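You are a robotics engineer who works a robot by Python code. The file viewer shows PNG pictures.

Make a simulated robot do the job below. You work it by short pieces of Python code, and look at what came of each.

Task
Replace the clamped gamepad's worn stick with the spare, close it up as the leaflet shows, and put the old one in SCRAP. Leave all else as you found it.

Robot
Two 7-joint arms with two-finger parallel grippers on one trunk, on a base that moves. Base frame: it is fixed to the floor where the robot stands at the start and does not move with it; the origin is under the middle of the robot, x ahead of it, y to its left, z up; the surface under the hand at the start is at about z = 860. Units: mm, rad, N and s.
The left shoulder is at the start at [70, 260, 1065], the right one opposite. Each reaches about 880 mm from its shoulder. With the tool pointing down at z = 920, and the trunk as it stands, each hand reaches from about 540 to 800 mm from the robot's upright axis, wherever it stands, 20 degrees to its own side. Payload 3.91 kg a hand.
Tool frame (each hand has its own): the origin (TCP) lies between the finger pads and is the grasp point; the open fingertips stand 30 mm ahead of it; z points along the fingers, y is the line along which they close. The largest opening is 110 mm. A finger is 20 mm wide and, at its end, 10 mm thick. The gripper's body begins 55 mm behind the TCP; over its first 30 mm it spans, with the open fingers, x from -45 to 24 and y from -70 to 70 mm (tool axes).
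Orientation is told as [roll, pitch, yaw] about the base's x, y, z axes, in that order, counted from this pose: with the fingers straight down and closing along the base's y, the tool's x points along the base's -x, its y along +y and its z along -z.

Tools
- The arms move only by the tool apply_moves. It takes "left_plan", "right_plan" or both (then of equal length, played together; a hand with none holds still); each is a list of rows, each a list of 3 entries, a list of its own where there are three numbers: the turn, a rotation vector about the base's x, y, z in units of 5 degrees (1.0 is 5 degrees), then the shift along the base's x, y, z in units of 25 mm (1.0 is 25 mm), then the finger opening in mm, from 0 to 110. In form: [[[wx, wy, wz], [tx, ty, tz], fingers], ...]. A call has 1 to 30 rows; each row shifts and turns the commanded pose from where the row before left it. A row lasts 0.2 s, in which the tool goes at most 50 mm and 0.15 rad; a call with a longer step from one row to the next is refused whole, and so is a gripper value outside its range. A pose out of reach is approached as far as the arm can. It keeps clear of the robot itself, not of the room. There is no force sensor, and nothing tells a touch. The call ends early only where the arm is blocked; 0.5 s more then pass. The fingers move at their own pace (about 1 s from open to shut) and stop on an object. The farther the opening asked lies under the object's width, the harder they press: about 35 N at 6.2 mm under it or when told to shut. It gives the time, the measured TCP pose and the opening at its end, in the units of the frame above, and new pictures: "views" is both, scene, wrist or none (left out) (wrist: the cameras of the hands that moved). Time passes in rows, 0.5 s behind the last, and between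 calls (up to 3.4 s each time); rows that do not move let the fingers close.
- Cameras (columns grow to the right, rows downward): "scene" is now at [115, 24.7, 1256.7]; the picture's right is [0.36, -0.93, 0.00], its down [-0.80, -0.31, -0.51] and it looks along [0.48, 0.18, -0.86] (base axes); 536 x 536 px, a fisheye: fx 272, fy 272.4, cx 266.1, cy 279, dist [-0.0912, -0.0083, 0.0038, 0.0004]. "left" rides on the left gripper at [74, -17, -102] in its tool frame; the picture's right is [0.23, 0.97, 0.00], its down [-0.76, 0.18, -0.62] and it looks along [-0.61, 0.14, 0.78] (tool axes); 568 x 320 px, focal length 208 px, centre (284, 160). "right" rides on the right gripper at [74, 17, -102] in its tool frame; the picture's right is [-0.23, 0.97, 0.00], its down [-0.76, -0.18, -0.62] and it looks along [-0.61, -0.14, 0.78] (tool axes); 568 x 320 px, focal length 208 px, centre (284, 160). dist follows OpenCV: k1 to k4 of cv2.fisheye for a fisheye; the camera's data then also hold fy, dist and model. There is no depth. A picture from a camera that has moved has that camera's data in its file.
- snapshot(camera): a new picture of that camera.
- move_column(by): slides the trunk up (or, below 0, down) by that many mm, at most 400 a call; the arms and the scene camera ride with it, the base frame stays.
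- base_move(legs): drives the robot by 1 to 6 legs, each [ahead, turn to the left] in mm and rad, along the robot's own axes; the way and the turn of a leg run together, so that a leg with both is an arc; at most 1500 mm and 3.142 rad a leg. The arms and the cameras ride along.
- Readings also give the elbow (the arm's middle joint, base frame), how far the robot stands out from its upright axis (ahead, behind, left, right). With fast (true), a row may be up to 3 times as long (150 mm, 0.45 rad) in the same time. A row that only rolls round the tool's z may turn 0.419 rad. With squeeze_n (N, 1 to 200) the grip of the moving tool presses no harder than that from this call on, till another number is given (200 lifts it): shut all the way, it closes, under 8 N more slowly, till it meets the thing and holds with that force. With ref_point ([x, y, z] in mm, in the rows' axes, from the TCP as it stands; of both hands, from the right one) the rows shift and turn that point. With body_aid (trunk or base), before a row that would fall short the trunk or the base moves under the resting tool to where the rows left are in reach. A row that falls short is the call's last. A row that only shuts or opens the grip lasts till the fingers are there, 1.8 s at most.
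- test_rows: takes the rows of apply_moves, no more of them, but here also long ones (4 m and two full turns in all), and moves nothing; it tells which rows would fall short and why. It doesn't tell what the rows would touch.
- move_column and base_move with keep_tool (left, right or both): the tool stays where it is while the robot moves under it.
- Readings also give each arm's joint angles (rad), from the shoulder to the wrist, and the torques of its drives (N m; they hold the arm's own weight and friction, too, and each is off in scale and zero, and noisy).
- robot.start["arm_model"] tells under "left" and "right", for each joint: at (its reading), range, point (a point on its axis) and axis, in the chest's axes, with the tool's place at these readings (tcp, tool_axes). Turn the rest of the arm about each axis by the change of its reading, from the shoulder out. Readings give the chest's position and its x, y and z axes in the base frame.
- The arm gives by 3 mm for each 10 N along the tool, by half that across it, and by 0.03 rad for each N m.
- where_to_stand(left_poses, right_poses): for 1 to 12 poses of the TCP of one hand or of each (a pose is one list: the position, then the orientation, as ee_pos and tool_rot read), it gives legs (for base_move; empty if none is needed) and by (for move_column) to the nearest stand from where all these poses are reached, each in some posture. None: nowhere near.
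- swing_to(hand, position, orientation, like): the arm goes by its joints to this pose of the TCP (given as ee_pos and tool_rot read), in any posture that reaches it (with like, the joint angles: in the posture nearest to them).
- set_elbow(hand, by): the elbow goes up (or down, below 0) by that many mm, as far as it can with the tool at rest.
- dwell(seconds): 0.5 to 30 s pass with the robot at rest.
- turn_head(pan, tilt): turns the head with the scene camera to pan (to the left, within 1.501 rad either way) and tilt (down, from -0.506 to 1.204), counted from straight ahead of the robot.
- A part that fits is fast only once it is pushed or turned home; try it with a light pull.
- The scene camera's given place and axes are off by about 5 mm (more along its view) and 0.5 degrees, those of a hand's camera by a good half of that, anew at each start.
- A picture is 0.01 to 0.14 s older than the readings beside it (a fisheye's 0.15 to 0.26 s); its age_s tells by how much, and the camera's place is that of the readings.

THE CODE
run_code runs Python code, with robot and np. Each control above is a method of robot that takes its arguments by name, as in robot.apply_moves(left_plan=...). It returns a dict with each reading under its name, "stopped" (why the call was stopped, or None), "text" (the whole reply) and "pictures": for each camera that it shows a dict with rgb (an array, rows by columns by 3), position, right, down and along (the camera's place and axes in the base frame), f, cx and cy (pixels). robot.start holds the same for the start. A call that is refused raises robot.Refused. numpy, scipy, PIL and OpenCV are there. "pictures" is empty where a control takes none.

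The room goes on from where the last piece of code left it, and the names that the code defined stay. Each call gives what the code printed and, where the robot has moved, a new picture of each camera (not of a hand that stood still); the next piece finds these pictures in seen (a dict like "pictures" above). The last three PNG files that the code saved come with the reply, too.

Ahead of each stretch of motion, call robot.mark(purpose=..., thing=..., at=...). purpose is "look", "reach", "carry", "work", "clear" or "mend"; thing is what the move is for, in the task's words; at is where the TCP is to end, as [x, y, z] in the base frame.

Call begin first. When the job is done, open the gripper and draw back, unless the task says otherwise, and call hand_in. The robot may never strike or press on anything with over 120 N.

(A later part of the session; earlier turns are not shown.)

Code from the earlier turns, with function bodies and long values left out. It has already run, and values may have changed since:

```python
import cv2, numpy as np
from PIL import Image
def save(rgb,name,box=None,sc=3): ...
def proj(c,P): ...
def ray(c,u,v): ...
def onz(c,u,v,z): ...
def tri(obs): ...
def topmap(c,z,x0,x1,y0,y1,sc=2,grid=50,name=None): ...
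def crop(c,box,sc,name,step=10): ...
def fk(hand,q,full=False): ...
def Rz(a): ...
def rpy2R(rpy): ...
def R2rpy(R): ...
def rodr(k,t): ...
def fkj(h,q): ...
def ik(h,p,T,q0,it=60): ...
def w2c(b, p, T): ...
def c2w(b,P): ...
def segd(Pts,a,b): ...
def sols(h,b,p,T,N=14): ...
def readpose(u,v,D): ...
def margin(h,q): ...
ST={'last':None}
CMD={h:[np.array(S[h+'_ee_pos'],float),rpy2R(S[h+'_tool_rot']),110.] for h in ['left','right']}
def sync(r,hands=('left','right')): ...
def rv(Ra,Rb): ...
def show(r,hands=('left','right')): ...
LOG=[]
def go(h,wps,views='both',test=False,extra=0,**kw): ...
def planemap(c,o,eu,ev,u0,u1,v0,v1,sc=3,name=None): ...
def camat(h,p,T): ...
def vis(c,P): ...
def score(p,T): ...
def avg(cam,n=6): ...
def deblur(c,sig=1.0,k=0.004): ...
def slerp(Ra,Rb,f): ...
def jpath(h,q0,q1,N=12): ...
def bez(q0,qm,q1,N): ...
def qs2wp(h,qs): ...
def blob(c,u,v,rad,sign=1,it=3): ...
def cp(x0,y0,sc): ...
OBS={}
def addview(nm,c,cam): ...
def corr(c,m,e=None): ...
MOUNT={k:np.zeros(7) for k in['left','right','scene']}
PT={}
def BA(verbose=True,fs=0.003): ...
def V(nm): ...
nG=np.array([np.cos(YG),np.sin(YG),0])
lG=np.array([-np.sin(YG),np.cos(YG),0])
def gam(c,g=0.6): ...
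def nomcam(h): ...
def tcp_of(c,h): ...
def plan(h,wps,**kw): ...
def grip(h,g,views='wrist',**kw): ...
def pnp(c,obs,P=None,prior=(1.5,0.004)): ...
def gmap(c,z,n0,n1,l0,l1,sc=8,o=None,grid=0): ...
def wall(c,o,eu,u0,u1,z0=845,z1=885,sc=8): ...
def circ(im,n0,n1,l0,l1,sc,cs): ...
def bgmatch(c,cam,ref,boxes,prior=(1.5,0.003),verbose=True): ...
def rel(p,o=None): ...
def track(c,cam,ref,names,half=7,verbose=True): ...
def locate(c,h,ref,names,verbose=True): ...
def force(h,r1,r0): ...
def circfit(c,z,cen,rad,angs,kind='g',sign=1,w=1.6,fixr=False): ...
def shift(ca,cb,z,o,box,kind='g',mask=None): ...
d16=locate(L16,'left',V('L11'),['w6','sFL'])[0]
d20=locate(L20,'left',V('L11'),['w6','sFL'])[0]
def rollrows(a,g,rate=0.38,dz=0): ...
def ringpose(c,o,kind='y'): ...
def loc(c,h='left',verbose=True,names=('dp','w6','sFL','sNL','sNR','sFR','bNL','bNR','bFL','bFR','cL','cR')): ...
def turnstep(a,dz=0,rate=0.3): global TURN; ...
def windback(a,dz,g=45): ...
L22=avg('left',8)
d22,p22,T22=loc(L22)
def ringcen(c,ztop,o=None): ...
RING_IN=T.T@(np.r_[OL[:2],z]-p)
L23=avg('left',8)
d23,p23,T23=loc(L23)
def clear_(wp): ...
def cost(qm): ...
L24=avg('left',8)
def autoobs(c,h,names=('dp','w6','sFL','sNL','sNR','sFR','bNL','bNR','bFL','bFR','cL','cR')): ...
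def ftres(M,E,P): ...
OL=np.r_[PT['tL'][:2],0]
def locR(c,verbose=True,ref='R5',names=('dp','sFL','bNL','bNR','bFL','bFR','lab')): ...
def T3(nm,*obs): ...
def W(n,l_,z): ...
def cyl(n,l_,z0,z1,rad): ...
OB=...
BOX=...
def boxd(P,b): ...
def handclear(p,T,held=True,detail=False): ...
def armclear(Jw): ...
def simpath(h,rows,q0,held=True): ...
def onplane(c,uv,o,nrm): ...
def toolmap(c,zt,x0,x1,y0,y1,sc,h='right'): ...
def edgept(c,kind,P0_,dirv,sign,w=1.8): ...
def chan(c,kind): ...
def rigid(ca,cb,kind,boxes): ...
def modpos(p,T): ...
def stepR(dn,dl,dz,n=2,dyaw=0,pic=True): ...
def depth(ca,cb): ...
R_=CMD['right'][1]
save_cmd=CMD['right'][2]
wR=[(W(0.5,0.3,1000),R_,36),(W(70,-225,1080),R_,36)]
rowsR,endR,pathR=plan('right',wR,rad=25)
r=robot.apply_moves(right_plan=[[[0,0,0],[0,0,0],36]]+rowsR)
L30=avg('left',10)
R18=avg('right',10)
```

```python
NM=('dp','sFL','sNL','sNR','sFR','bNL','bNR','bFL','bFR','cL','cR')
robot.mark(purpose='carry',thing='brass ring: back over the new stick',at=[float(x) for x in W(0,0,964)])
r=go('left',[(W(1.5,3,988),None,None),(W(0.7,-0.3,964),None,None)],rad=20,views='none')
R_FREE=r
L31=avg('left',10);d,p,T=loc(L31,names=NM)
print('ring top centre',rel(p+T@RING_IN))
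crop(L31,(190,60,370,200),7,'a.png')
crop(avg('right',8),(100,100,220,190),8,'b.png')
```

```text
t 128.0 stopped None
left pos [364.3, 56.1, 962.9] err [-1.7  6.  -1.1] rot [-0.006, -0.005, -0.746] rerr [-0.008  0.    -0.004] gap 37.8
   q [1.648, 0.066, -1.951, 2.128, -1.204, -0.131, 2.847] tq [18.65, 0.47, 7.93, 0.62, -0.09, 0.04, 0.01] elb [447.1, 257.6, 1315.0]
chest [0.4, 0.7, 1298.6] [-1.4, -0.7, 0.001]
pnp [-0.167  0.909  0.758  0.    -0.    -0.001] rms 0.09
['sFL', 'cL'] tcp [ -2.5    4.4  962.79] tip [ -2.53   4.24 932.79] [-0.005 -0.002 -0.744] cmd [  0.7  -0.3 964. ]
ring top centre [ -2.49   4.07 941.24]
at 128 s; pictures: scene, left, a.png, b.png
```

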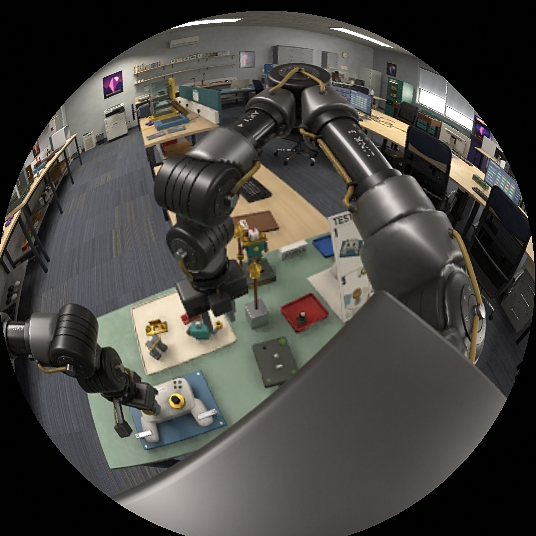

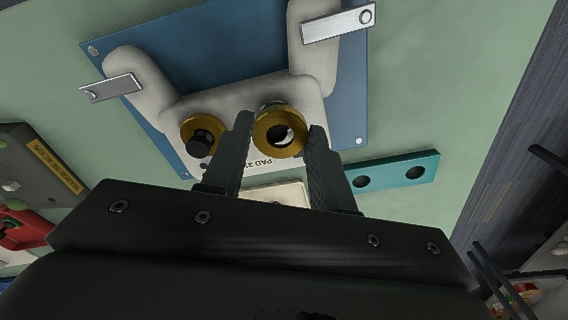

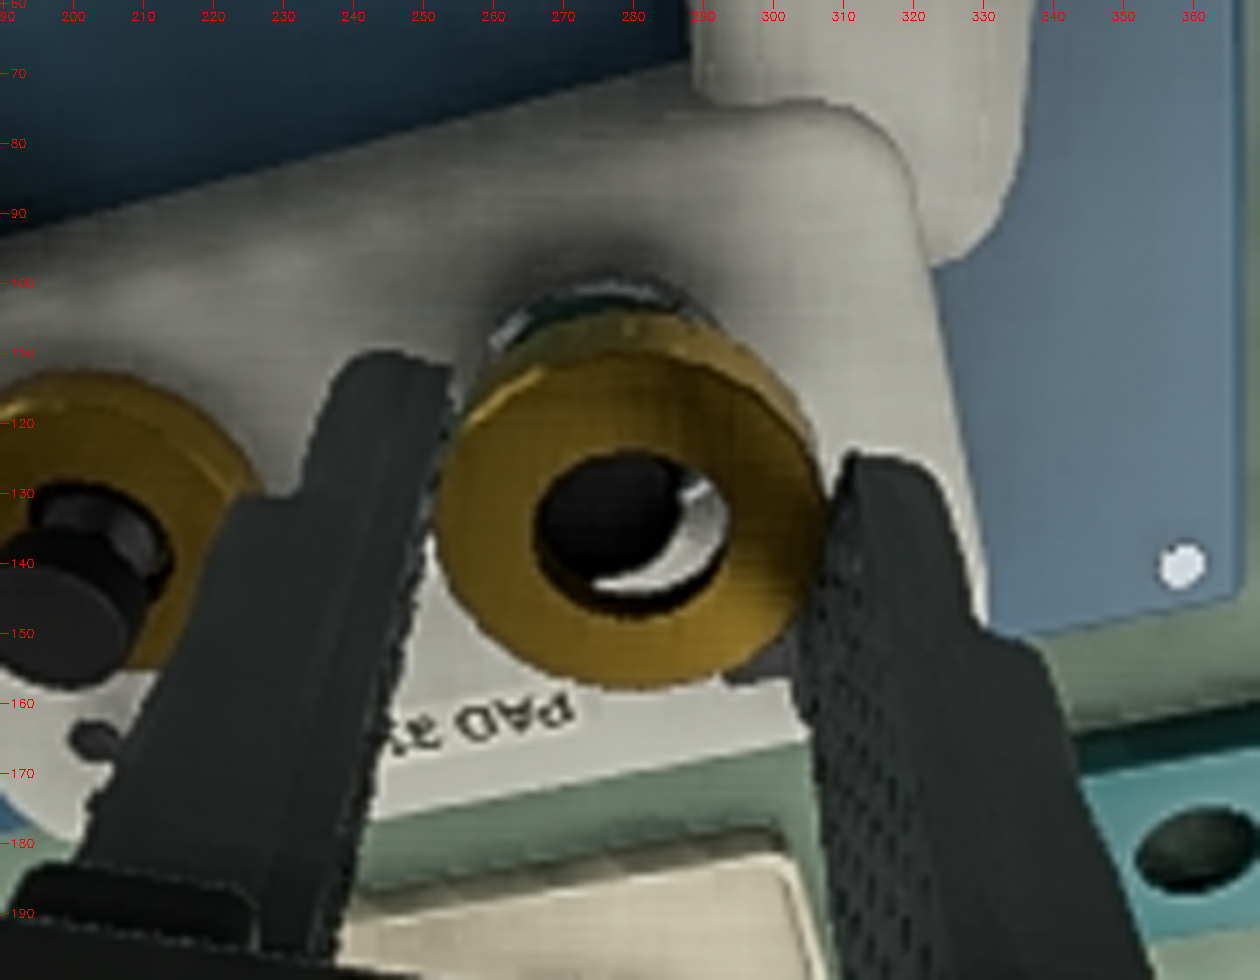

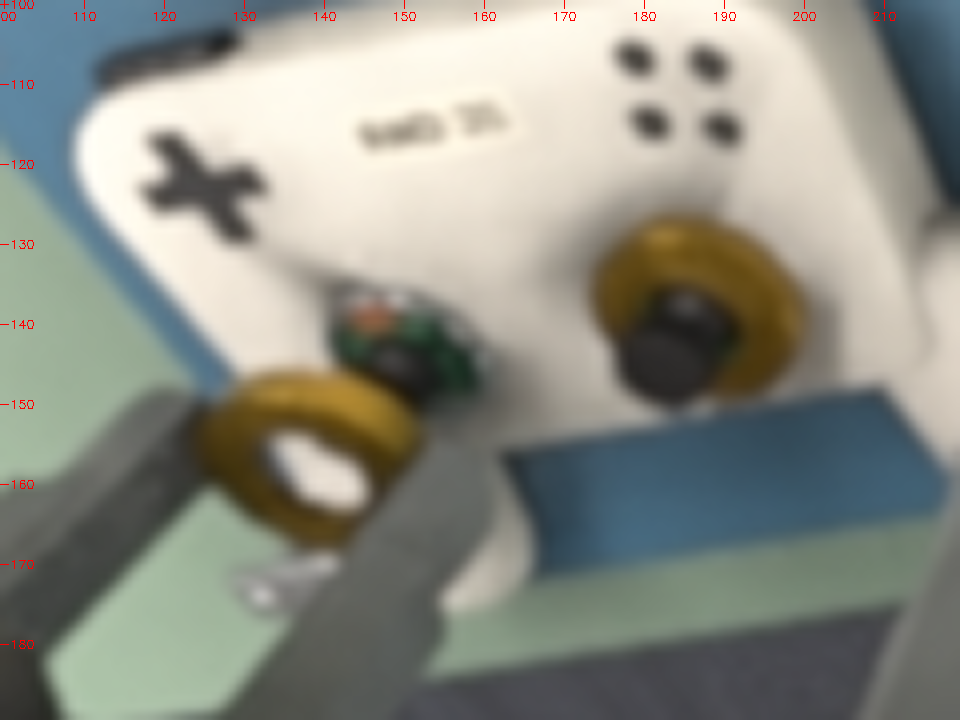

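```python
print({k:rel(v).round(1) for k,v in PT.items()})
print({k:list(v.keys()) for k,v in OBS.items()})
print(tcp_of(d23,'left')[0], rel(tcp_of(d23,'left')[0]))
rr=robot.snapshot(camera='left');print(rr['text'][:600])
```

```text
{'bFL': array([ 49.1, -75.6, 905.3]), 'bFR': array([ 45.6, -87.9, 905.2]), 'bNL': array([ 37. , -72.1, 905.3]), 'bNR': array([ 33.4, -84.2, 905.2]), 'cL': array([-52.9,  71.2, 905.5]), 'cR': array([ -53. , -134.4,  904.5]), 'dp': array([ 41.6,  16.1, 905. ]), 'kFL': array([ 22.9,  23.7, 916.6]), 'kFR': array([ 22.9, -88.3, 915.9]), 'kNL': array([-22.9,  23.7, 915.7]), 'kNR': array([-24.6, -91.4, 913.8]), 'sFL': array([ 64.4,  73.1, 872.2]), 'sFR': array([  63.4, -136.3,  872.6]), 'sNL': array([-77.6,  73.3, 872.2]), 'sNR': array([ -78.4, -136. ,  872.4]), 'tL': array([  0. ,   0. , 929.6]), 'tR': array([ -0. , -64.1, 929.6]), 'w1': array([  1.9,   6.2, 930.8]), 'w2': array([  6.2,   2.4, 931.4]), 'w3': array([  5. ,  -5. , 931.4]), 'w4': array([ -1. ,  -6.7, 931.3]), 'w5': array([ -6.5,  -2.2, 930.1]), 'w6': array([ -0. ,  -0.1, 931.2]), 'pb': array([ 74. ,  82.6, 860.8]), 'pt': array([ 73.8,  81. , 869.4]), 'lab': array([ 44. , -32.1, 903.9])}
{'L1': ['sFL', 'sNL', 'sFR', 'dp', 'bNL', 'bNR', 'bFL', 'bFR', 'cL', 'cR', 'kNL', 'kFL', 'kFR', 'kNR', 'tL', 'tR', 'pb', 'pt'], 'P0': ['sFL', 'sNL', 'sFR', 'sNR', 'dp', 'bNL', 'bFL', 'bFR', 'cL', 'cR', 'kNL', 'kFL', 'kFR', 'tL', 'tR'], 'P1': ['sFL', 'sNL', 'sFR', 'sNR', 'dp', 'bNL', 'bNR', 'bFL', 'bFR', 'cL', 'cR', 'kFL', 'kNL', 'kFR', 'tL', 'tR'], 'P3': ['sFL', 'sNL', 'sFR', 'sNR', 'dp', 'bNL', 'bNR', 'bFL', 'bFR', 'cL', 'cR', 'tL', 'tR'], 'R0': ['sFL', 'sFR', 'dp', 'bNL', 'bNR', 'bFL', 'bFR', 'kFL', 'kFR', 'kNL', 'tL', 'tR'], 'R2': ['sFL', 'sFR', 'dp', 'bNL', 'bNR', 'bFL', 'bFR', 'kFL', 'kFR', 'tL',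 'tR'], 'L2': ['dp', 'bNL', 'bNR', 'bFR', 'sFR', 'tL', 'tR', 'kFR', 'kNL', 'kFL', 'w1', 'w2', 'w3', 'w4', 'w5', 'w6'], 'L3': ['dp', 'bNL', 'bNR', 'bFR', 'tL', 'tR', 'kNL', 'kFL', 'w1', 'w2', 'w3', 'w4', 'w5', 'w6'], 'L4': ['dp', 'bNL', 'bNR', 'tL', 'tR', 'kNL', 'kFL', 'w1', 'w2', 'w3', 'w4', 'w5', 'w6'], 'L5': ['dp', 'bNR', 'tL', 'tR', 'w1', 'w2', 'w3', 'w4', 'w5', 'w6'], 'L7': ['sFL', 'pb', 'pt'], 'L8': ['sFL', 'pb', 'pt'], 'L10': ['dp', 'bNL', 'bNR', 'bFL', 'bFR', 'sFL', 'sFR', 'w1', 'w2', 'w3', 'w4', 'w5', 'w6'], 'L11': ['dp', 'bNL', 'bFL', 'sFL', 'w1', 'w2', 'w3', 'w4', 'w5', 'w6'], 'L21': ['dp', 'bNL', 'bNR', 'bFL', 'bFR', 'sFL', 'sNL', 'cL', 'tR', 'w6'], 'L20': ['sFL', 'sNR', 'w6'], 'L18': ['w6', 'sFL', 'dp', 'bNL'], 'L16': ['w6', 'sFL', 'sNR'], 'R4': ['dp', 'sFL', 'bNL', 'bNR', 'bFL', 'bFR', 'cR', 'tR', 'w6'], 'L24': ['dp', 'sFL', 'sNL', 'bNL', 'bNR', 'bFL', 'bFR', 'cL', 'tR'], 'R5': ['dp', 'w6', 'sFL', 'bNL', 'bNR', 'bFL', 'bFR']}
[365.961  50.82  968.397] [  0.5    0.38 968.4 ]
taken
at 128 s; pictures: none, as the robot has not moved
```

```python
print([(k,proj(d,PT[k]).round()) for k in ('sFL','sNL','sNR','sFR','cL','cR','lab','bNL','bNR','tR','dp')])
def loc2(c,refs,names=('sFL','sNL','sNR','sFR','cL','cR','lab','bNL','bNR','bFL','bFR','tR','dp'),verbose=True):
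    c0=corr(c,MOUNT['left']);o={}
    for k in names:
        uv=proj(c0,PT[k])
        if not(12<uv[0]<556 and 8<uv[1]<205):continue
        for rf in refs:
            t=track(c,'left',rf,[k],verbose=False)
            if t:o.update(t);break
    d=pnp(c0,o,prior=(1.5,0.002));p,T=tcp_of(d,'left')
    if verbose:print(list(o),'tcp',rel(p),'ring',rel(p+T@RING_IN),R2rpy(T).round(4),'cmd',rel(CMD['left'][0]))
    return d,p,T
d23b,p23,T23=loc(L23,names=NM)
loc2(L23,[V('L24'),V('L21')])
d,p,T=loc2(L31,[V('L24'),V('L21')])
d,p,T=loc2(L31,[d23])
ims=[]
for x in (d23,d):
    im=crop(gam(x,0.6),(240,90,320,165),9,None,0)
    for (z,rr_,col) in ((929.6,8.3,(0,255,0)),(907,16,(255,0,0))):
        for a_ in np.arange(0,360,10):
            uv=proj(x,W(rr_*np.cos(np.radians(a_)),rr_*np.sin(np.radians(a_)),z));cv2.circle(im,(int((uv[0]-240+.5)*9),int((uv[1]-90+.5)*9)),1,col,-1)
    pp,TT=tcp_of(x,'left')
    for rr_ in (9.4,19):
        for a_ in np.arange(0,360,10):
            uv=proj(x,pp+TT@(RING_IN+np.array([rr_*np.cos(np.radians(a_)),rr_*np.sin(np.radians(a_)),0])));cv2.circle(im,(int((uv[0]-240+.5)*9),int((uv[1]-90+.5)*9)),1,(0,255,255),-1)
    ims.append(im)
Image.fromarray(np.hstack(ims)).save('a.png')
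```

```text
[('sFL', array([358., 140.])), ('sNL', array([354., -32.])), ('sNR', array([94., 50.])), ('sFR', array([185., 174.])), ('cL', array([366.,  16.])), ('cR', array([91., 93.])), ('lab', array([257., 163.])), ('bNL', array([216., 166.])), ('bNR', array([203., 165.])), ('tR', array([197., 149.])), ('dp', array([305., 152.]))]
pnp [ 0.058  0.109  0.051  0.    -0.     0.   ] rms 0.01
['sFL'] tcp [  0.06   0.2  968.49] tip [  0.05   0.11 938.49] [-0.003 -0.001 -0.745] cmd [  0.7  -0.3 964. ]
pnp [ 0.283 -0.156 -0.207  0.001  0.     0.   ] rms 0.13
['sFL', 'sFR', 'bNR', 'tR'] tcp [  0.29   0.14 968.17] ring [  0.31  -0.11 946.62] [-0.002 -0.    -0.745] cmd [  0.7  -0.3 964. ]
pnp [-0.222  0.948  0.655  0.    -0.    -0.001] rms 0.16
['sFL', 'cL', 'lab', 'bNR', 'tR'] tcp [ -2.55   4.42 962.7 ] ring [ -2.53   4.1  941.15] [-0.005 -0.002 -0.745] cmd [  0.7  -0.3 964. ]
pnp [-0.242  0.377  0.463  0.002 -0.001 -0.002] rms 0.78
['sFL', 'sNR', 'sFR', 'cR', 'bNR', 'bFL', 'bFR', 'tR', 'dp'] tcp [ -2.37   3.92 962.53] ring [ -2.34   3.63 940.98] [-0.003 -0.002 -0.746] cmd [  0.7  -0.3 964. ]
at 128 s; pictures: a.png
```

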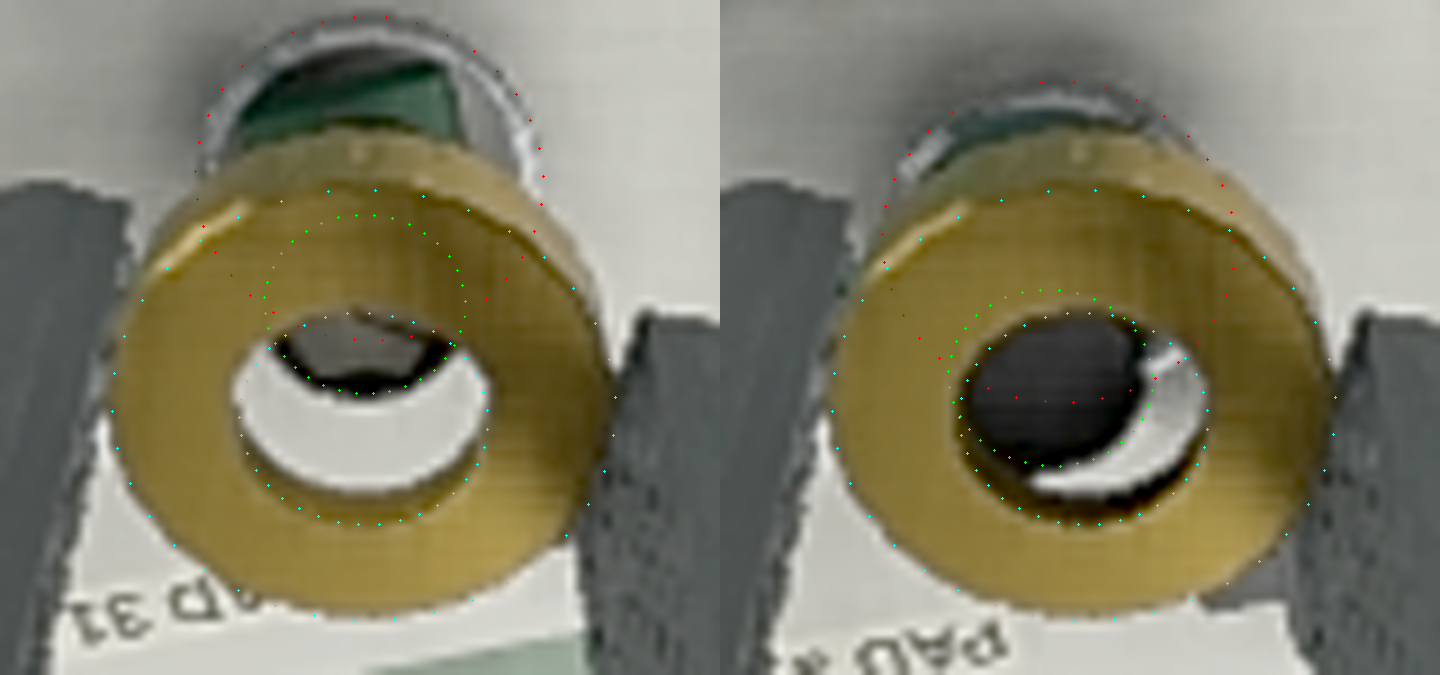

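```python
def stepL(dn,dl,dz,n=2,dyaw=0,pic=True,ref=None):
    r=go('left',[(CMD['left'][0]+dn*nG+dl*lG+[0,0,dz],Rz(dyaw)@CMD['left'][1],None)],n=n,views='none');print('F',force('left',r,ref or R_FREE))
    c=avg('left',8);d,p,T=loc2(c,[V('L24'),V('L21')],names=('sFL','sNL','sFR','cL','lab','bNL','bNR','tR'))
    if pic:
        im=crop(gam(d,0.6),(235,85,325,165),9,None,0)
        for (z,rr_,col) in ((929.6,8.3,(0,255,0)),(907,15.7,(255,0,0))):
            for a_ in np.arange(0,360,10):
                uv=proj(d,W(rr_*np.cos(np.radians(a_)),rr_*np.sin(np.radians(a_)),z));cv2.circle(im,(int((uv[0]-235+.5)*9),int((uv[1]-85+.5)*9)),1,col,-1)
        Image.fromarray(np.hstack([im,crop(gam(deblur(avg('right',8),1.0,0.002),0.8),(115,115,175,175),12,None,0)])).save('a.png')
    return r,d,p,T
r,d,p,T=stepL(2.7,-4.2,-5.5,n=3)
```

```text
t 128.7 stopped None
left pos [365.6, 49.7, 959.0] err [-1.9  4.4  0.5] rot [-0.004, -0.003, -0.746] rerr [-0.005  0.001 -0.004] gap 37.8
   q [1.635, 0.051, -1.955, 2.103, -1.204, -0.134, 2.84] tq [18.92, -0.04, 7.99, 0.26, -0.19, 0.13, 0.12] elb [450.1, 250.4, 1313.0]
chest [-0.6, -0.8, 1297.6] [-1.4, -0.7, 0.001]
F (array([0. , 0.2, 0.5]), array([ 0.09, -0.59,  0.02, -0.37, -0.04,  0.08,  0.11]), 0.11)
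pnp [-0.308  0.655 -0.588  0.     0.     0.   ] rms 0.18
['sFL', 'lab', 'tR'] tcp [ -0.15  -1.75 957.91] ring [ -0.13  -2.02 936.36] [-0.003 -0.001 -0.745] cmd [  3.4  -4.5 958.5]
at 129 s; pictures: scene, left, a.png
```

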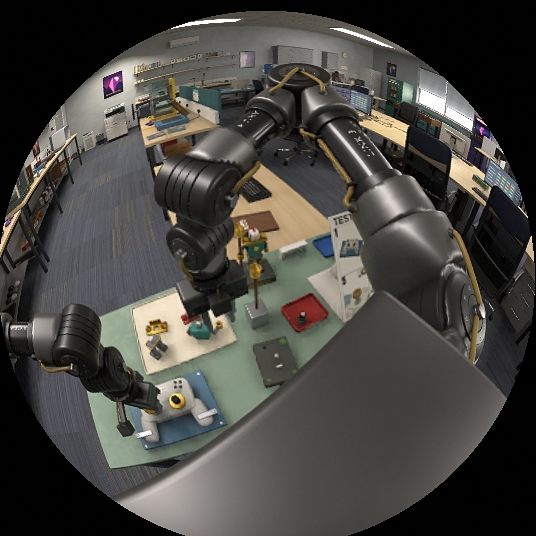

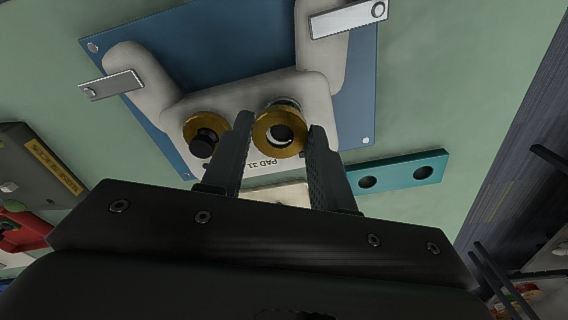

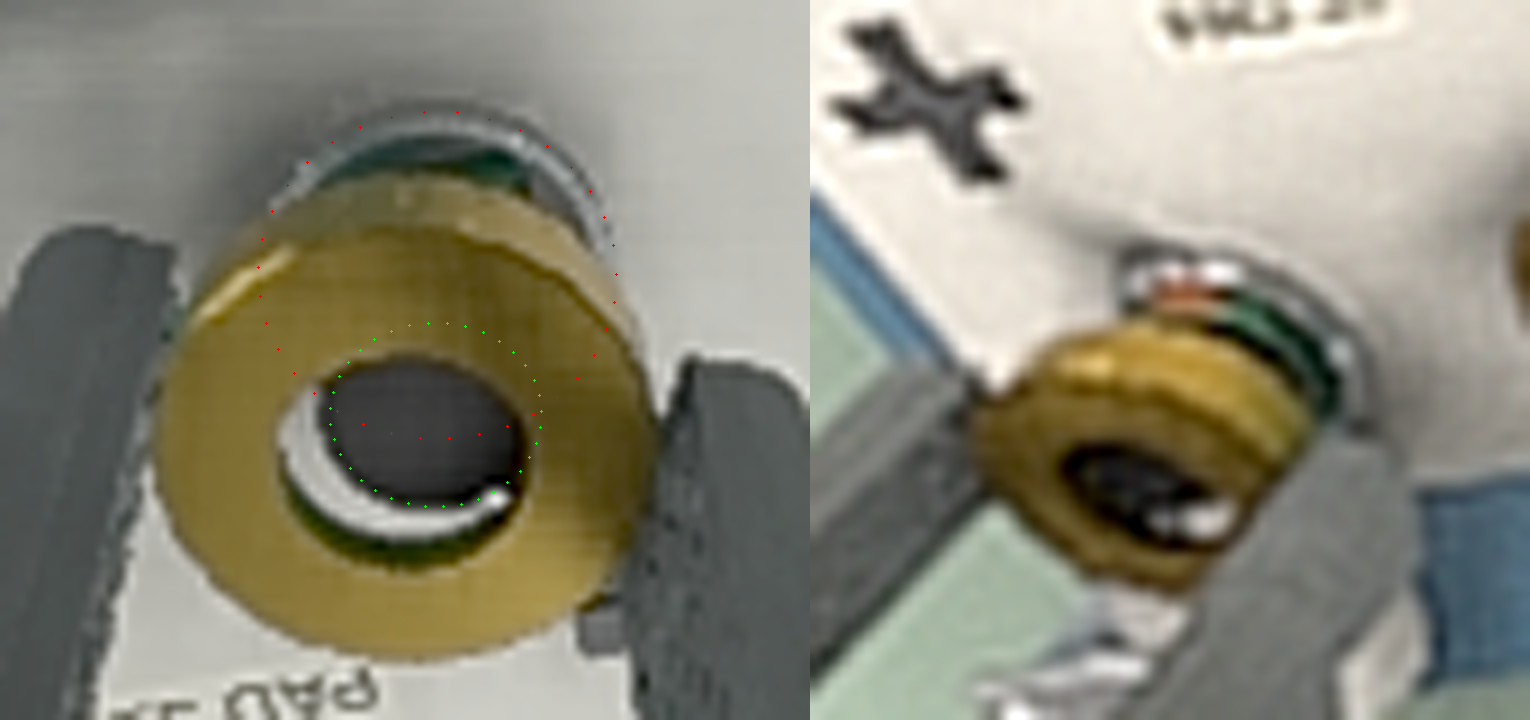

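```python
r,d,p,T=stepL(0.1,1.7,-2.0,n=2)
```

```text
t 129.4 stopped None
left pos [365.9, 50.0, 958.3] err [-2.1  3.   1.8] rot [-0.004, -0.003, -0.746] rerr [-0.005  0.001 -0.004] gap 37.8
   q [1.634, 0.052, -1.955, 2.098, -1.204, -0.133, 2.833] tq [16.84, 0.58, 7.12, -0.43, -0.03, -0.14, -0.04] elb [450.1, 250.4, 1313.0]
chest [-1.3, -0.2, 1297.8] [-1.4, -0.7, 0.001]
F (array([ 1.4, -0.6, -6.1]), array([-0.42,  0.19,  0.22, -0.43, -0.02,  0.1 , -0.05]), -0.05)
pnp [-0.816 -0.151 -0.878 -0.    -0.    -0.   ] rms 0.21
['sFL', 'lab', 'bNR', 'tR'] tcp [  0.55  -1.3  957.63] ring [  0.58  -1.53 936.08] [-0.001 -0.    -0.745] cmd [  3.5  -2.8 956.5]
at 129 s; pictures: scene, a.png
```

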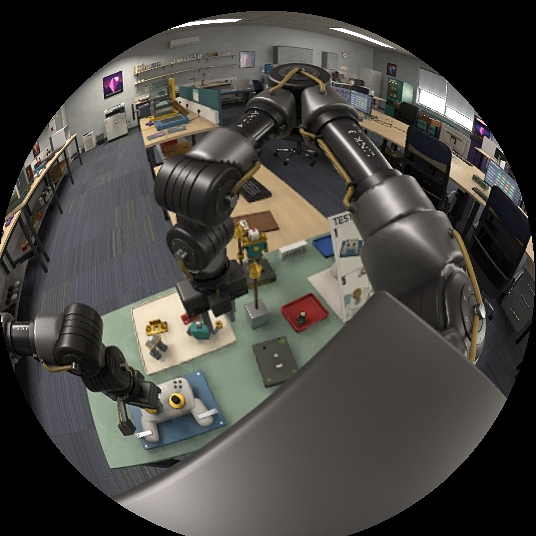

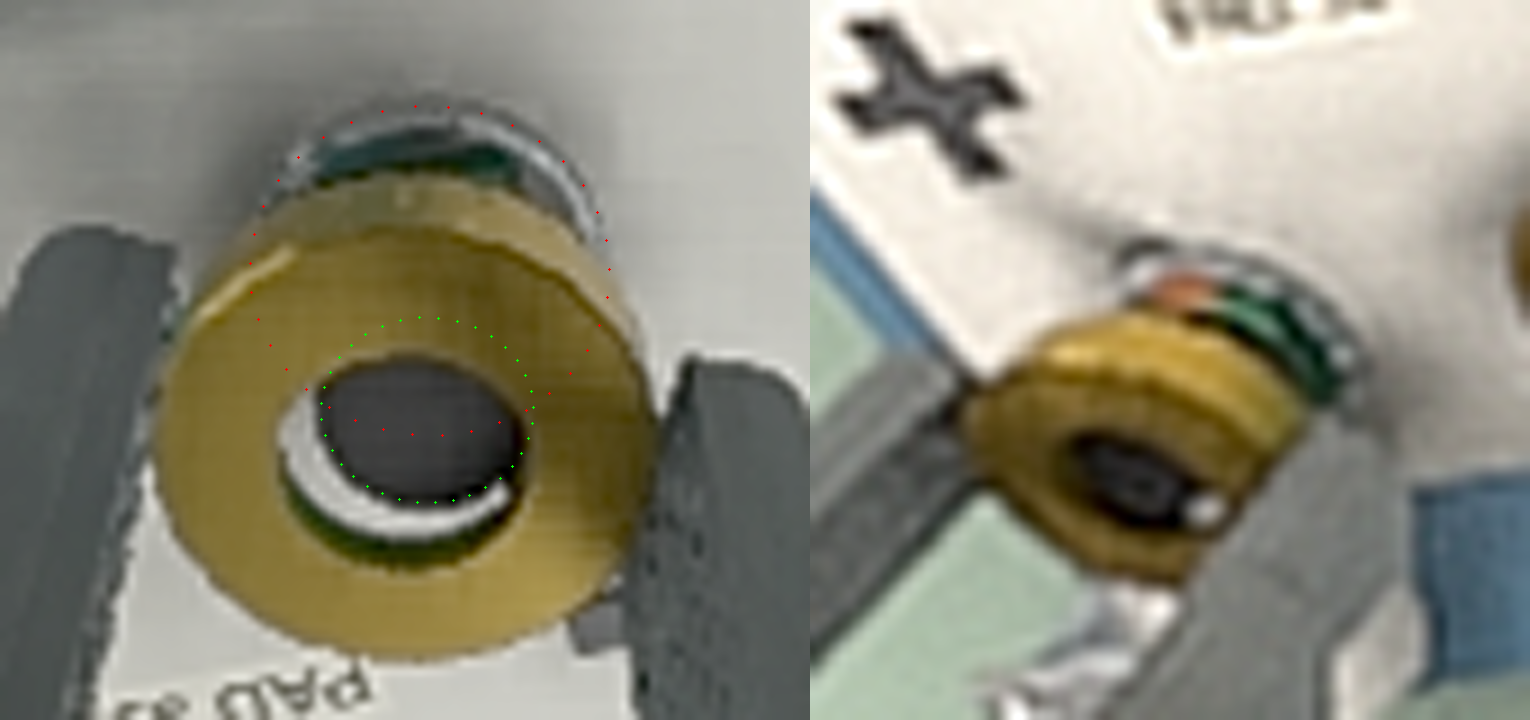

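```python
r,d,p,T=stepL(-0.5,1.3,3.0,n=2)
```

```text
t 130.2 stopped None
left pos [366.7, 51.2, 960.0] err [-1.2  2.9  0.5] rot [-0.004, -0.005, -0.746] rerr [-0.006 -0.001 -0.004] gap 37.8
   q [1.639, 0.058, -1.951, 2.107, -1.204, -0.131, 2.836] tq [18.85, 0.39, 7.92, 0.28, -0.28, 0.11, 0.06] elb [447.9, 251.8, 1312.0]
chest [0.6, 0.9, 1298.8] [-1.4, -0.7, 0.001]
F (array([0.1, 0.6, 0.5]), array([-0.05, -0.3 ,  0.06, -0.32, -0.03,  0.07,  0.05]), 0.05)
pnp [ 0.612  1.038 -0.952  0.    -0.     0.   ] rms 0.19
['sFL', 'lab', 'bNR', 'tR'] tcp [  0.61   0.16 959.7 ] ring [  0.67  -0.11 938.16] [-0.002 -0.003 -0.744] cmd [  3.   -1.5 959.5]
at 130 s; pictures: scene, a.png
```

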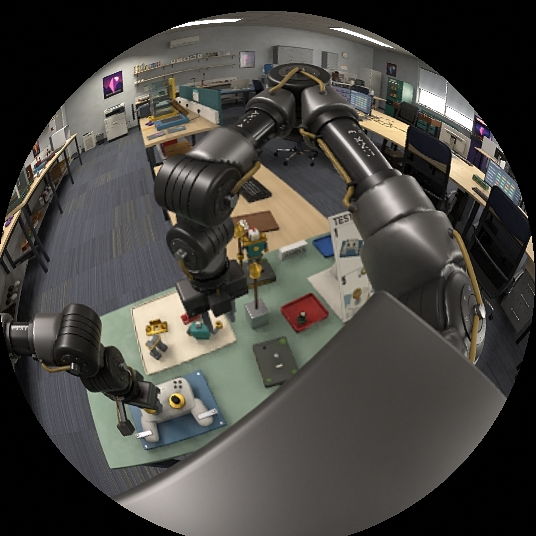

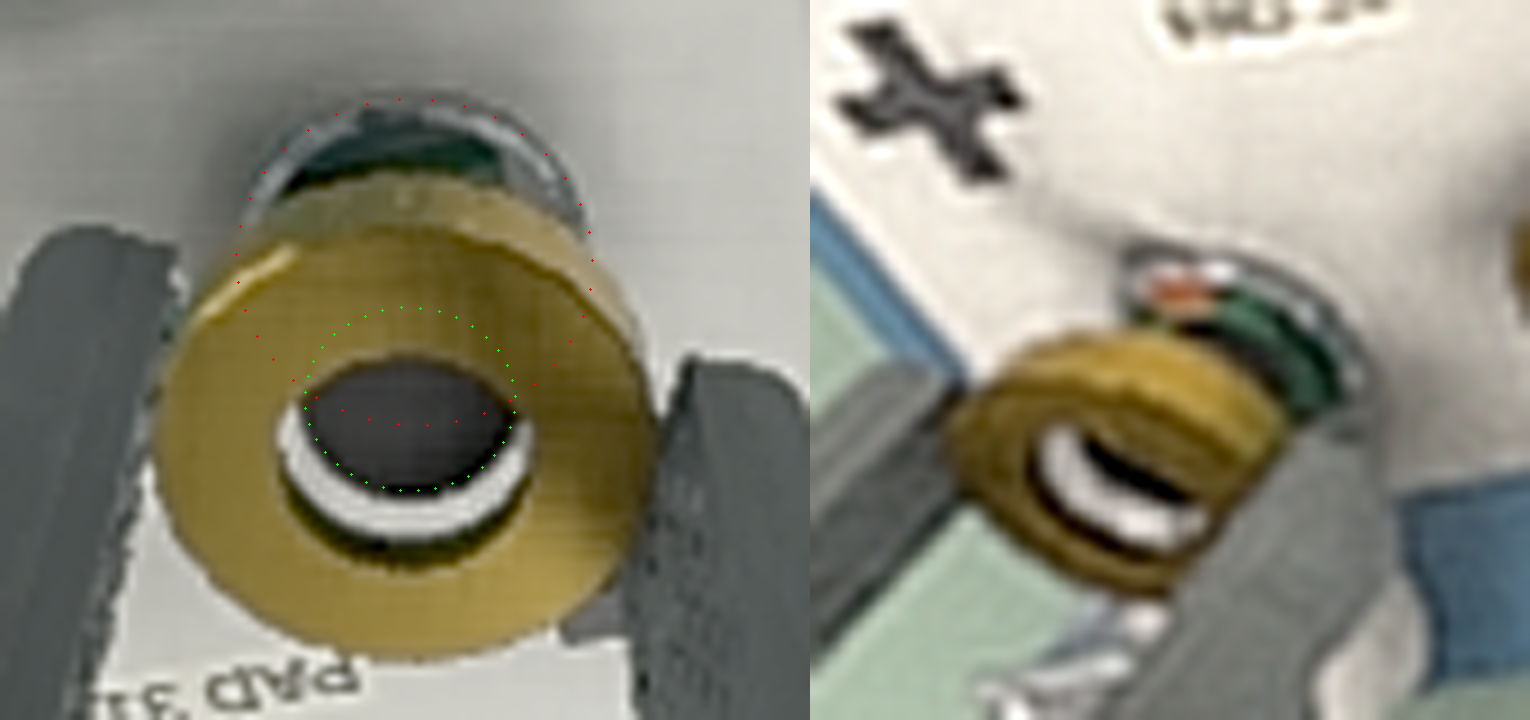

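```python
d32=d
c=avg('left',16);d32,p,T=loc2(c,[V('L24'),V('L21')],names=('sFL','sNL','sFR','cL','lab','bNL','bNR','tR'))
d23c,_,_=loc2(L23,[V('L24'),V('L21')],names=('sFL','sNL','sFR','cL','lab','bNL','bNR','tR'))
ims=[gmap(gam(x,0.6),907.5,-20,2,-18,18,18,OL,5) for x in (d23c,d32)]
Image.fromarray(np.hstack(ims)).save('a.png')
print('base',shift(d23c,d32,907.5,OL,(-13,-8,-8,10),'g',mask=lambda N,L:np.hypot(N,L)<13.8),'collar',shift(d23c,d32,907,OL,(-18,0,-18,18),'g',mask=lambda N,L:(abs(np.hypot(N,L)-15.8)<1.5)&(N-0.25*L<-9)))
e=circfit(d32,930,OL,8.3,np.arange(-80,50,5),'g',1,w=1.5,fixr=False);print(e[0])
```

```text
pnp [ 0.616  1.039 -0.957  0.    -0.     0.   ] rms 0.18
['sFL', 'lab', 'bNR', 'tR'] tcp [  0.61   0.17 959.7 ] ring [  0.67  -0.11 938.15] [-0.002 -0.003 -0.744] cmd [  3.   -1.5 959.5]
pnp [ 0.283 -0.156 -0.207  0.001  0.     0.   ] rms 0.13
['sFL', 'sFR', 'bNR', 'tR'] tcp [  0.29   0.14 968.17] ring [  0.31  -0.11 946.62] [-0.002 -0.    -0.745] cmd [  3.   -1.5 959.5]
base [-0.47  1.57] collar [-0.13  0.15]
[ 0.58 -0.24  8.61]
at 130 s; pictures: a.png
```

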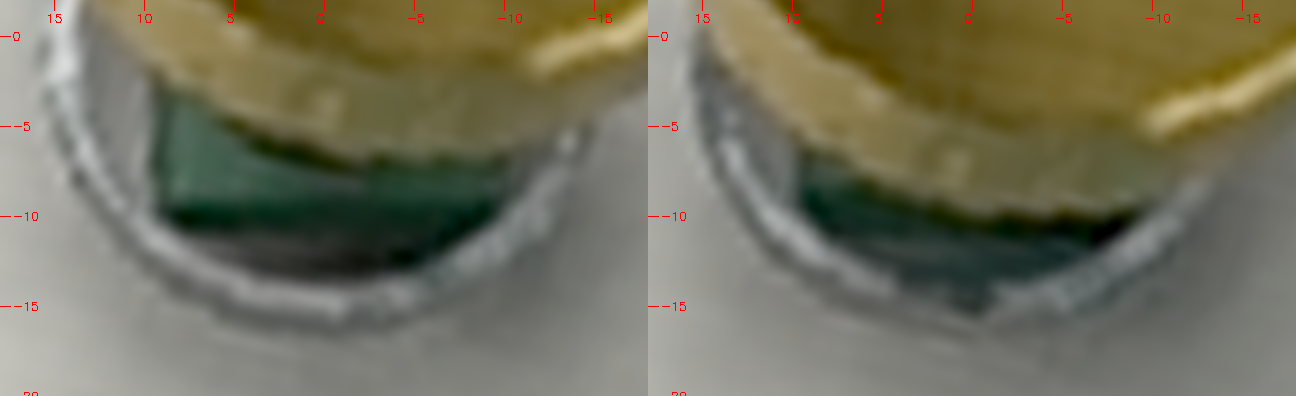

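```python
r,d,p,T=stepL(-0.8,0,-5.0,n=3)
```

```text
t 131.0 stopped None
left pos [366.0, 51.3, 954.1] err [-1.1  2.7 -0.4] rot [-0.004, -0.003, -0.746] rerr [-0.005  0.001 -0.004] gap 37.8
   q [1.627, 0.052, -1.958, 2.096, -1.203, -0.141, 2.831] tq [18.2, 0.33, 7.84, 0.23, -0.11, 0.0, 0.04] elb [448.6, 252.6, 1308.3]
chest [0.7, 0.6, 1298.8] [-1.4, -0.7, 0.001]
F (array([ 0.4, -0.1, -1.3]), array([-0.2 , -0.14,  0.12, -0.21, -0.03,  0.05,  0.03]), 0.03)
pnp [-0.65   0.346  0.679 -0.     0.     0.   ] rms 0.21
['sFL', 'lab', 'tR'] tcp [  0.15  -1.07 954.49] ring [  0.18  -1.33 932.95] [-0.002 -0.001 -0.746] cmd [  2.2  -1.5 954.5]
at 131 s; pictures: scene, left, a.png
```

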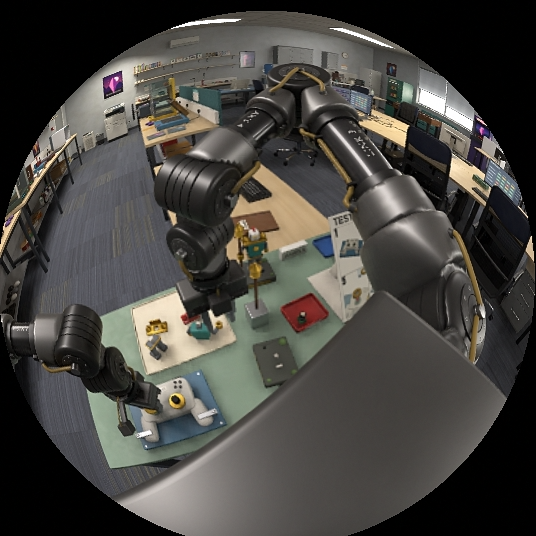

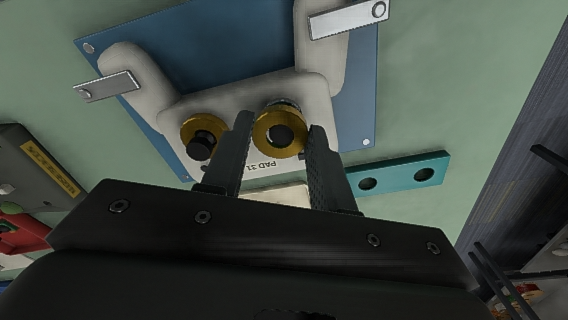

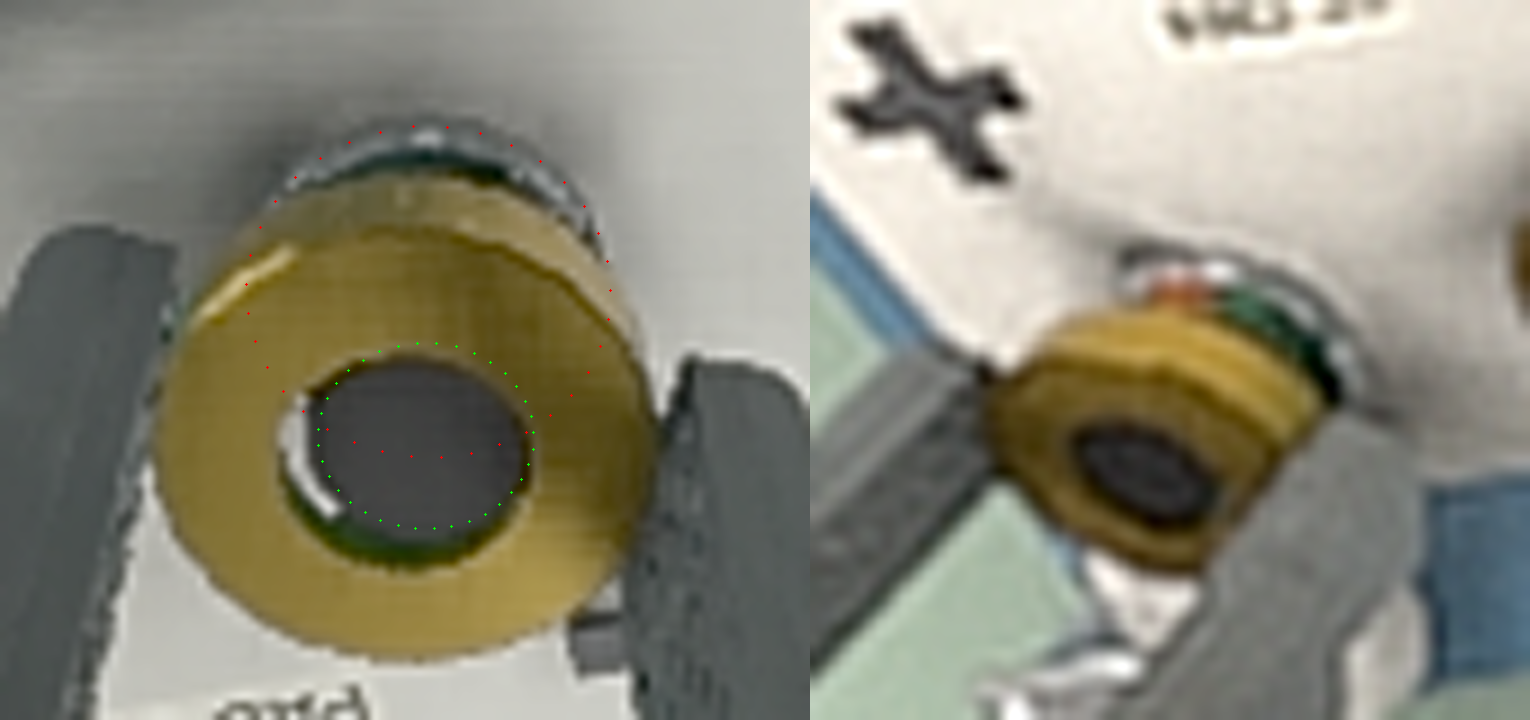

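```python
robot.mark(purpose='carry',thing='brass ring: down onto its thread',at=[float(x) for x in W(0,0,938)])
c0=CMD['left'][0].copy()
r=go('left',[(c0+1.1*lG+[0,0,-2],None,None),(c0+1.2*lG-0.1*nG+[0,0,-13.5],None,None)],n=5,rad=2,views='none');print(force('left',r,R_FREE))
def lookL(refs=None,names=('sFL','sNL','sFR','cL','lab','bNL','bNR','tR')):
    c=avg('left',8);d,p,T=loc2(c,refs or [V('L24'),V('L21')],names=names)
    im=crop(gam(d,0.6),(235,85,325,165),9,None,0)
    for (z,rr_,col) in ((931,8.5,(0,255,0)),):
        for a_ in np.arange(0,360,10):
            uv=proj(d,W(rr_*np.cos(np.radians(a_)),rr_*np.sin(np.radians(a_)),z));cv2.circle(im,(int((uv[0]-235+.5)*9),int((uv[1]-85+.5)*9)),1,col,-1)
    Image.fromarray(np.hstack([im,crop(gam(deblur(avg('right',8),1.0,0.002),0.8),(125,115,185,175),12,None,0)])).save('a.png')
    return d,p,T
d,p,T=lookL()
```

```text
t 132.3 stopped None
left pos [366.4, 50.3, 941.8] err [-0.9  0.6  0.8] rot [-0.004, -0.005, -0.746] rerr [-0.006 -0.001 -0.004] gap 37.8
   q [1.597, 0.054, -1.976, 2.075, -1.196, -0.169, 2.81] tq [17.93, 0.02, 7.55, 0.22, -0.15, 0.02, -0.01] elb [453.1, 252.7, 1294.9]
chest [0.6, 0.6, 1298.8] [-1.4, -0.7, 0.001]
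(array([ 0.3, -0. , -2.3]), array([-0.14, -0.47,  0.1 , -0.22, -0.05,  0.04, -0.02]), -0.02)
pnp [ 0.565  0.237 -0.111 -0.     0.001  0.001] rms 0.24
['sFL', 'lab', 'tR'] tcp [  0.72   0.03 941.04] ring [  0.72  -0.25 919.5 ] [-0.004 -0.    -0.745] cmd [  2.1  -0.3 941. ]
at 132 s; pictures: scene, left, a.png
```

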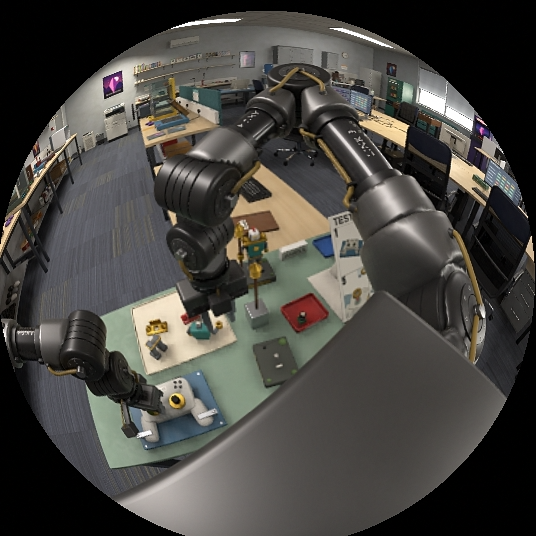

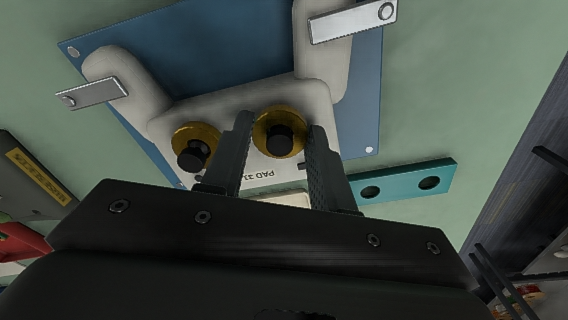

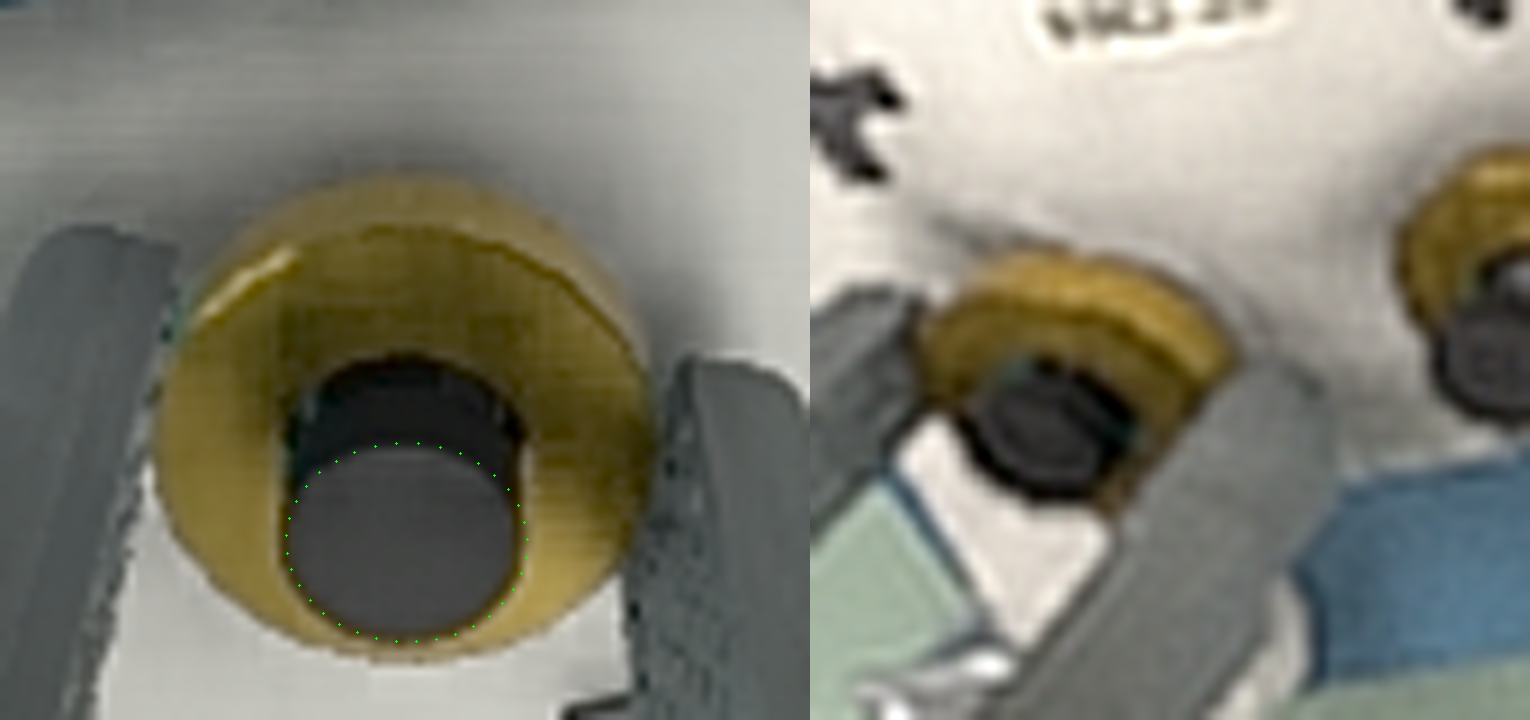

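```python
r=go('left',[(CMD['left'][0]-0.65*nG+[0,0,-5.0],None,None)],n=3,views='none');print(force('left',r,R_FREE))
d,p,T=lookL()
```

```text
t 133.0 stopped None
left pos [366.7, 50.4, 938.8] err [0.  0.5 2.8] rot [-0.004, -0.003, -0.746] rerr [-0.005  0.001 -0.004] gap 37.6
   q [1.59, 0.054, -1.979, 2.068, -1.194, -0.175, 2.803] tq [16.84, -0.4, 7.06, 0.09, 0.01, 0.0, -0.03] elb [448.9, 251.6, 1294.4]
chest [0.1, 0.2, 1298.1] [-1.4, -0.7, 0.001]
(array([ 0.3, -0.7, -5.7]), array([-0.17, -0.65,  0.12, -0.23, -0.07,  0.04, -0.04]), -0.04)
pnp [ 0.361  0.547  0.762  0.    -0.     0.   ] rms 0.03
['sFL', 'lab'] tcp [  0.91   0.39 937.51] ring [  0.95   0.14 915.96] [-0.001 -0.001 -0.745] cmd [  1.45  -0.3  936.  ]
at 133 s; pictures: scene, a.png
```

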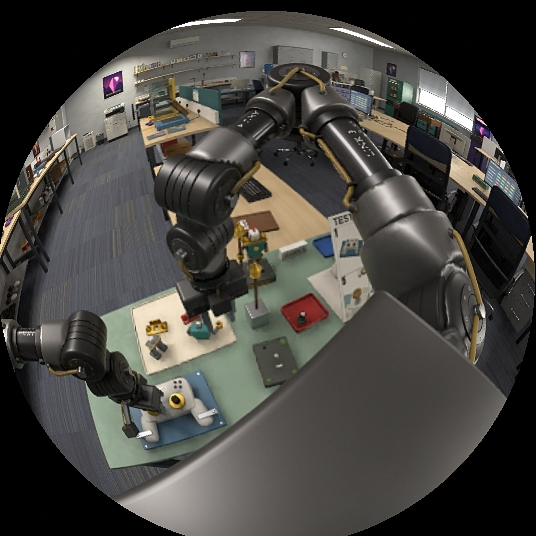

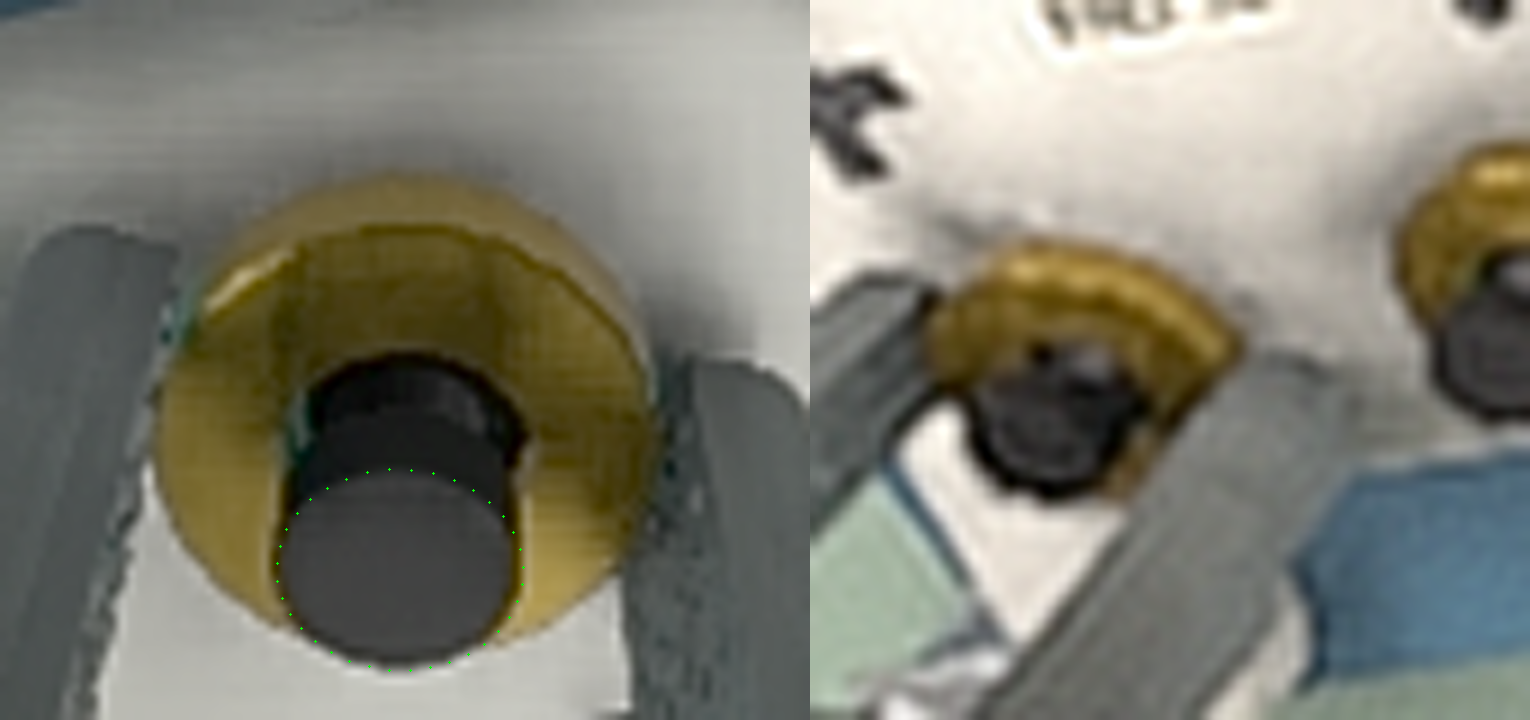

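```python
c=avg('left',12);L33=c
print([(k,proj(d,PT[k]).round()) for k in ('sFL','sNL','sNR','sFR','cL','cR','lab','bNL','bNR','tR','dp')])
for nm,ref in (('d20',d20),('d16',d16),('d22',d22)):
    print(nm,rel(tcp_of(ref,'left')[0]))
    d,p,T=loc2(c,[ref],names=('sFL','sNR','cR','lab','tR'))
crop(gam(L22,0.6),(235,85,325,165),9,'b.png',0)
print(ST['last']["left joints allow a turn about the tool's z of"] if "left joints allow a turn about the tool's z of" in ST['last'] else ST['last']['text'])
```

```text
[('sFL', array([369., 151.])), ('sNL', array([372., -47.])), ('sNR', array([68., 51.])), ('sFR', array([177., 187.])), ('cL', array([388.,  10.])), ('cR', array([ 64., 102.])), ('lab', array([257., 177.])), ('bNL', array([211., 181.])), ('bNR', array([197., 180.])), ('tR', array([187., 166.])), ('dp', array([311., 166.]))]
d20 [  2.69  -1.65 931.36]
pnp [ 0.226 -0.952 -1.663  0.001 -0.002  0.   ] rms 0.09
['sFL', 'sNR', 'cR', 'lab', 'tR'] tcp [  1.28  -0.97 935.13] ring [  1.35  -1.18 913.58] [ 0.001 -0.001 -0.745] cmd [  1.45  -0.3  936.  ]
d16 [  2.2   -1.43 933.55]
pnp [ 0.216 -0.888 -1.429  0.001 -0.001 -0.   ] rms 0.06
['sFL', 'sNR', 'cR', 'lab', 'tR'] tcp [  1.2   -0.97 935.34] ring [  1.25  -1.2  913.79] [-0.    -0.001 -0.745] cmd [  1.45  -0.3  936.  ]
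d22 [  1.63   0.5  940.84]
pnp [ 0.387  0.92   1.746 -0.001  0.002 -0.001] rms 0.1
['sFL', 'sNR', 'cR', 'lab', 'tR'] tcp [  0.65   0.57 938.39] ring [  0.65   0.3  916.85] [-0.003  0.    -0.746] cmd [  1.45  -0.3  936.  ]
[5.934, -0.175]
at 133 s; pictures: b.png
```

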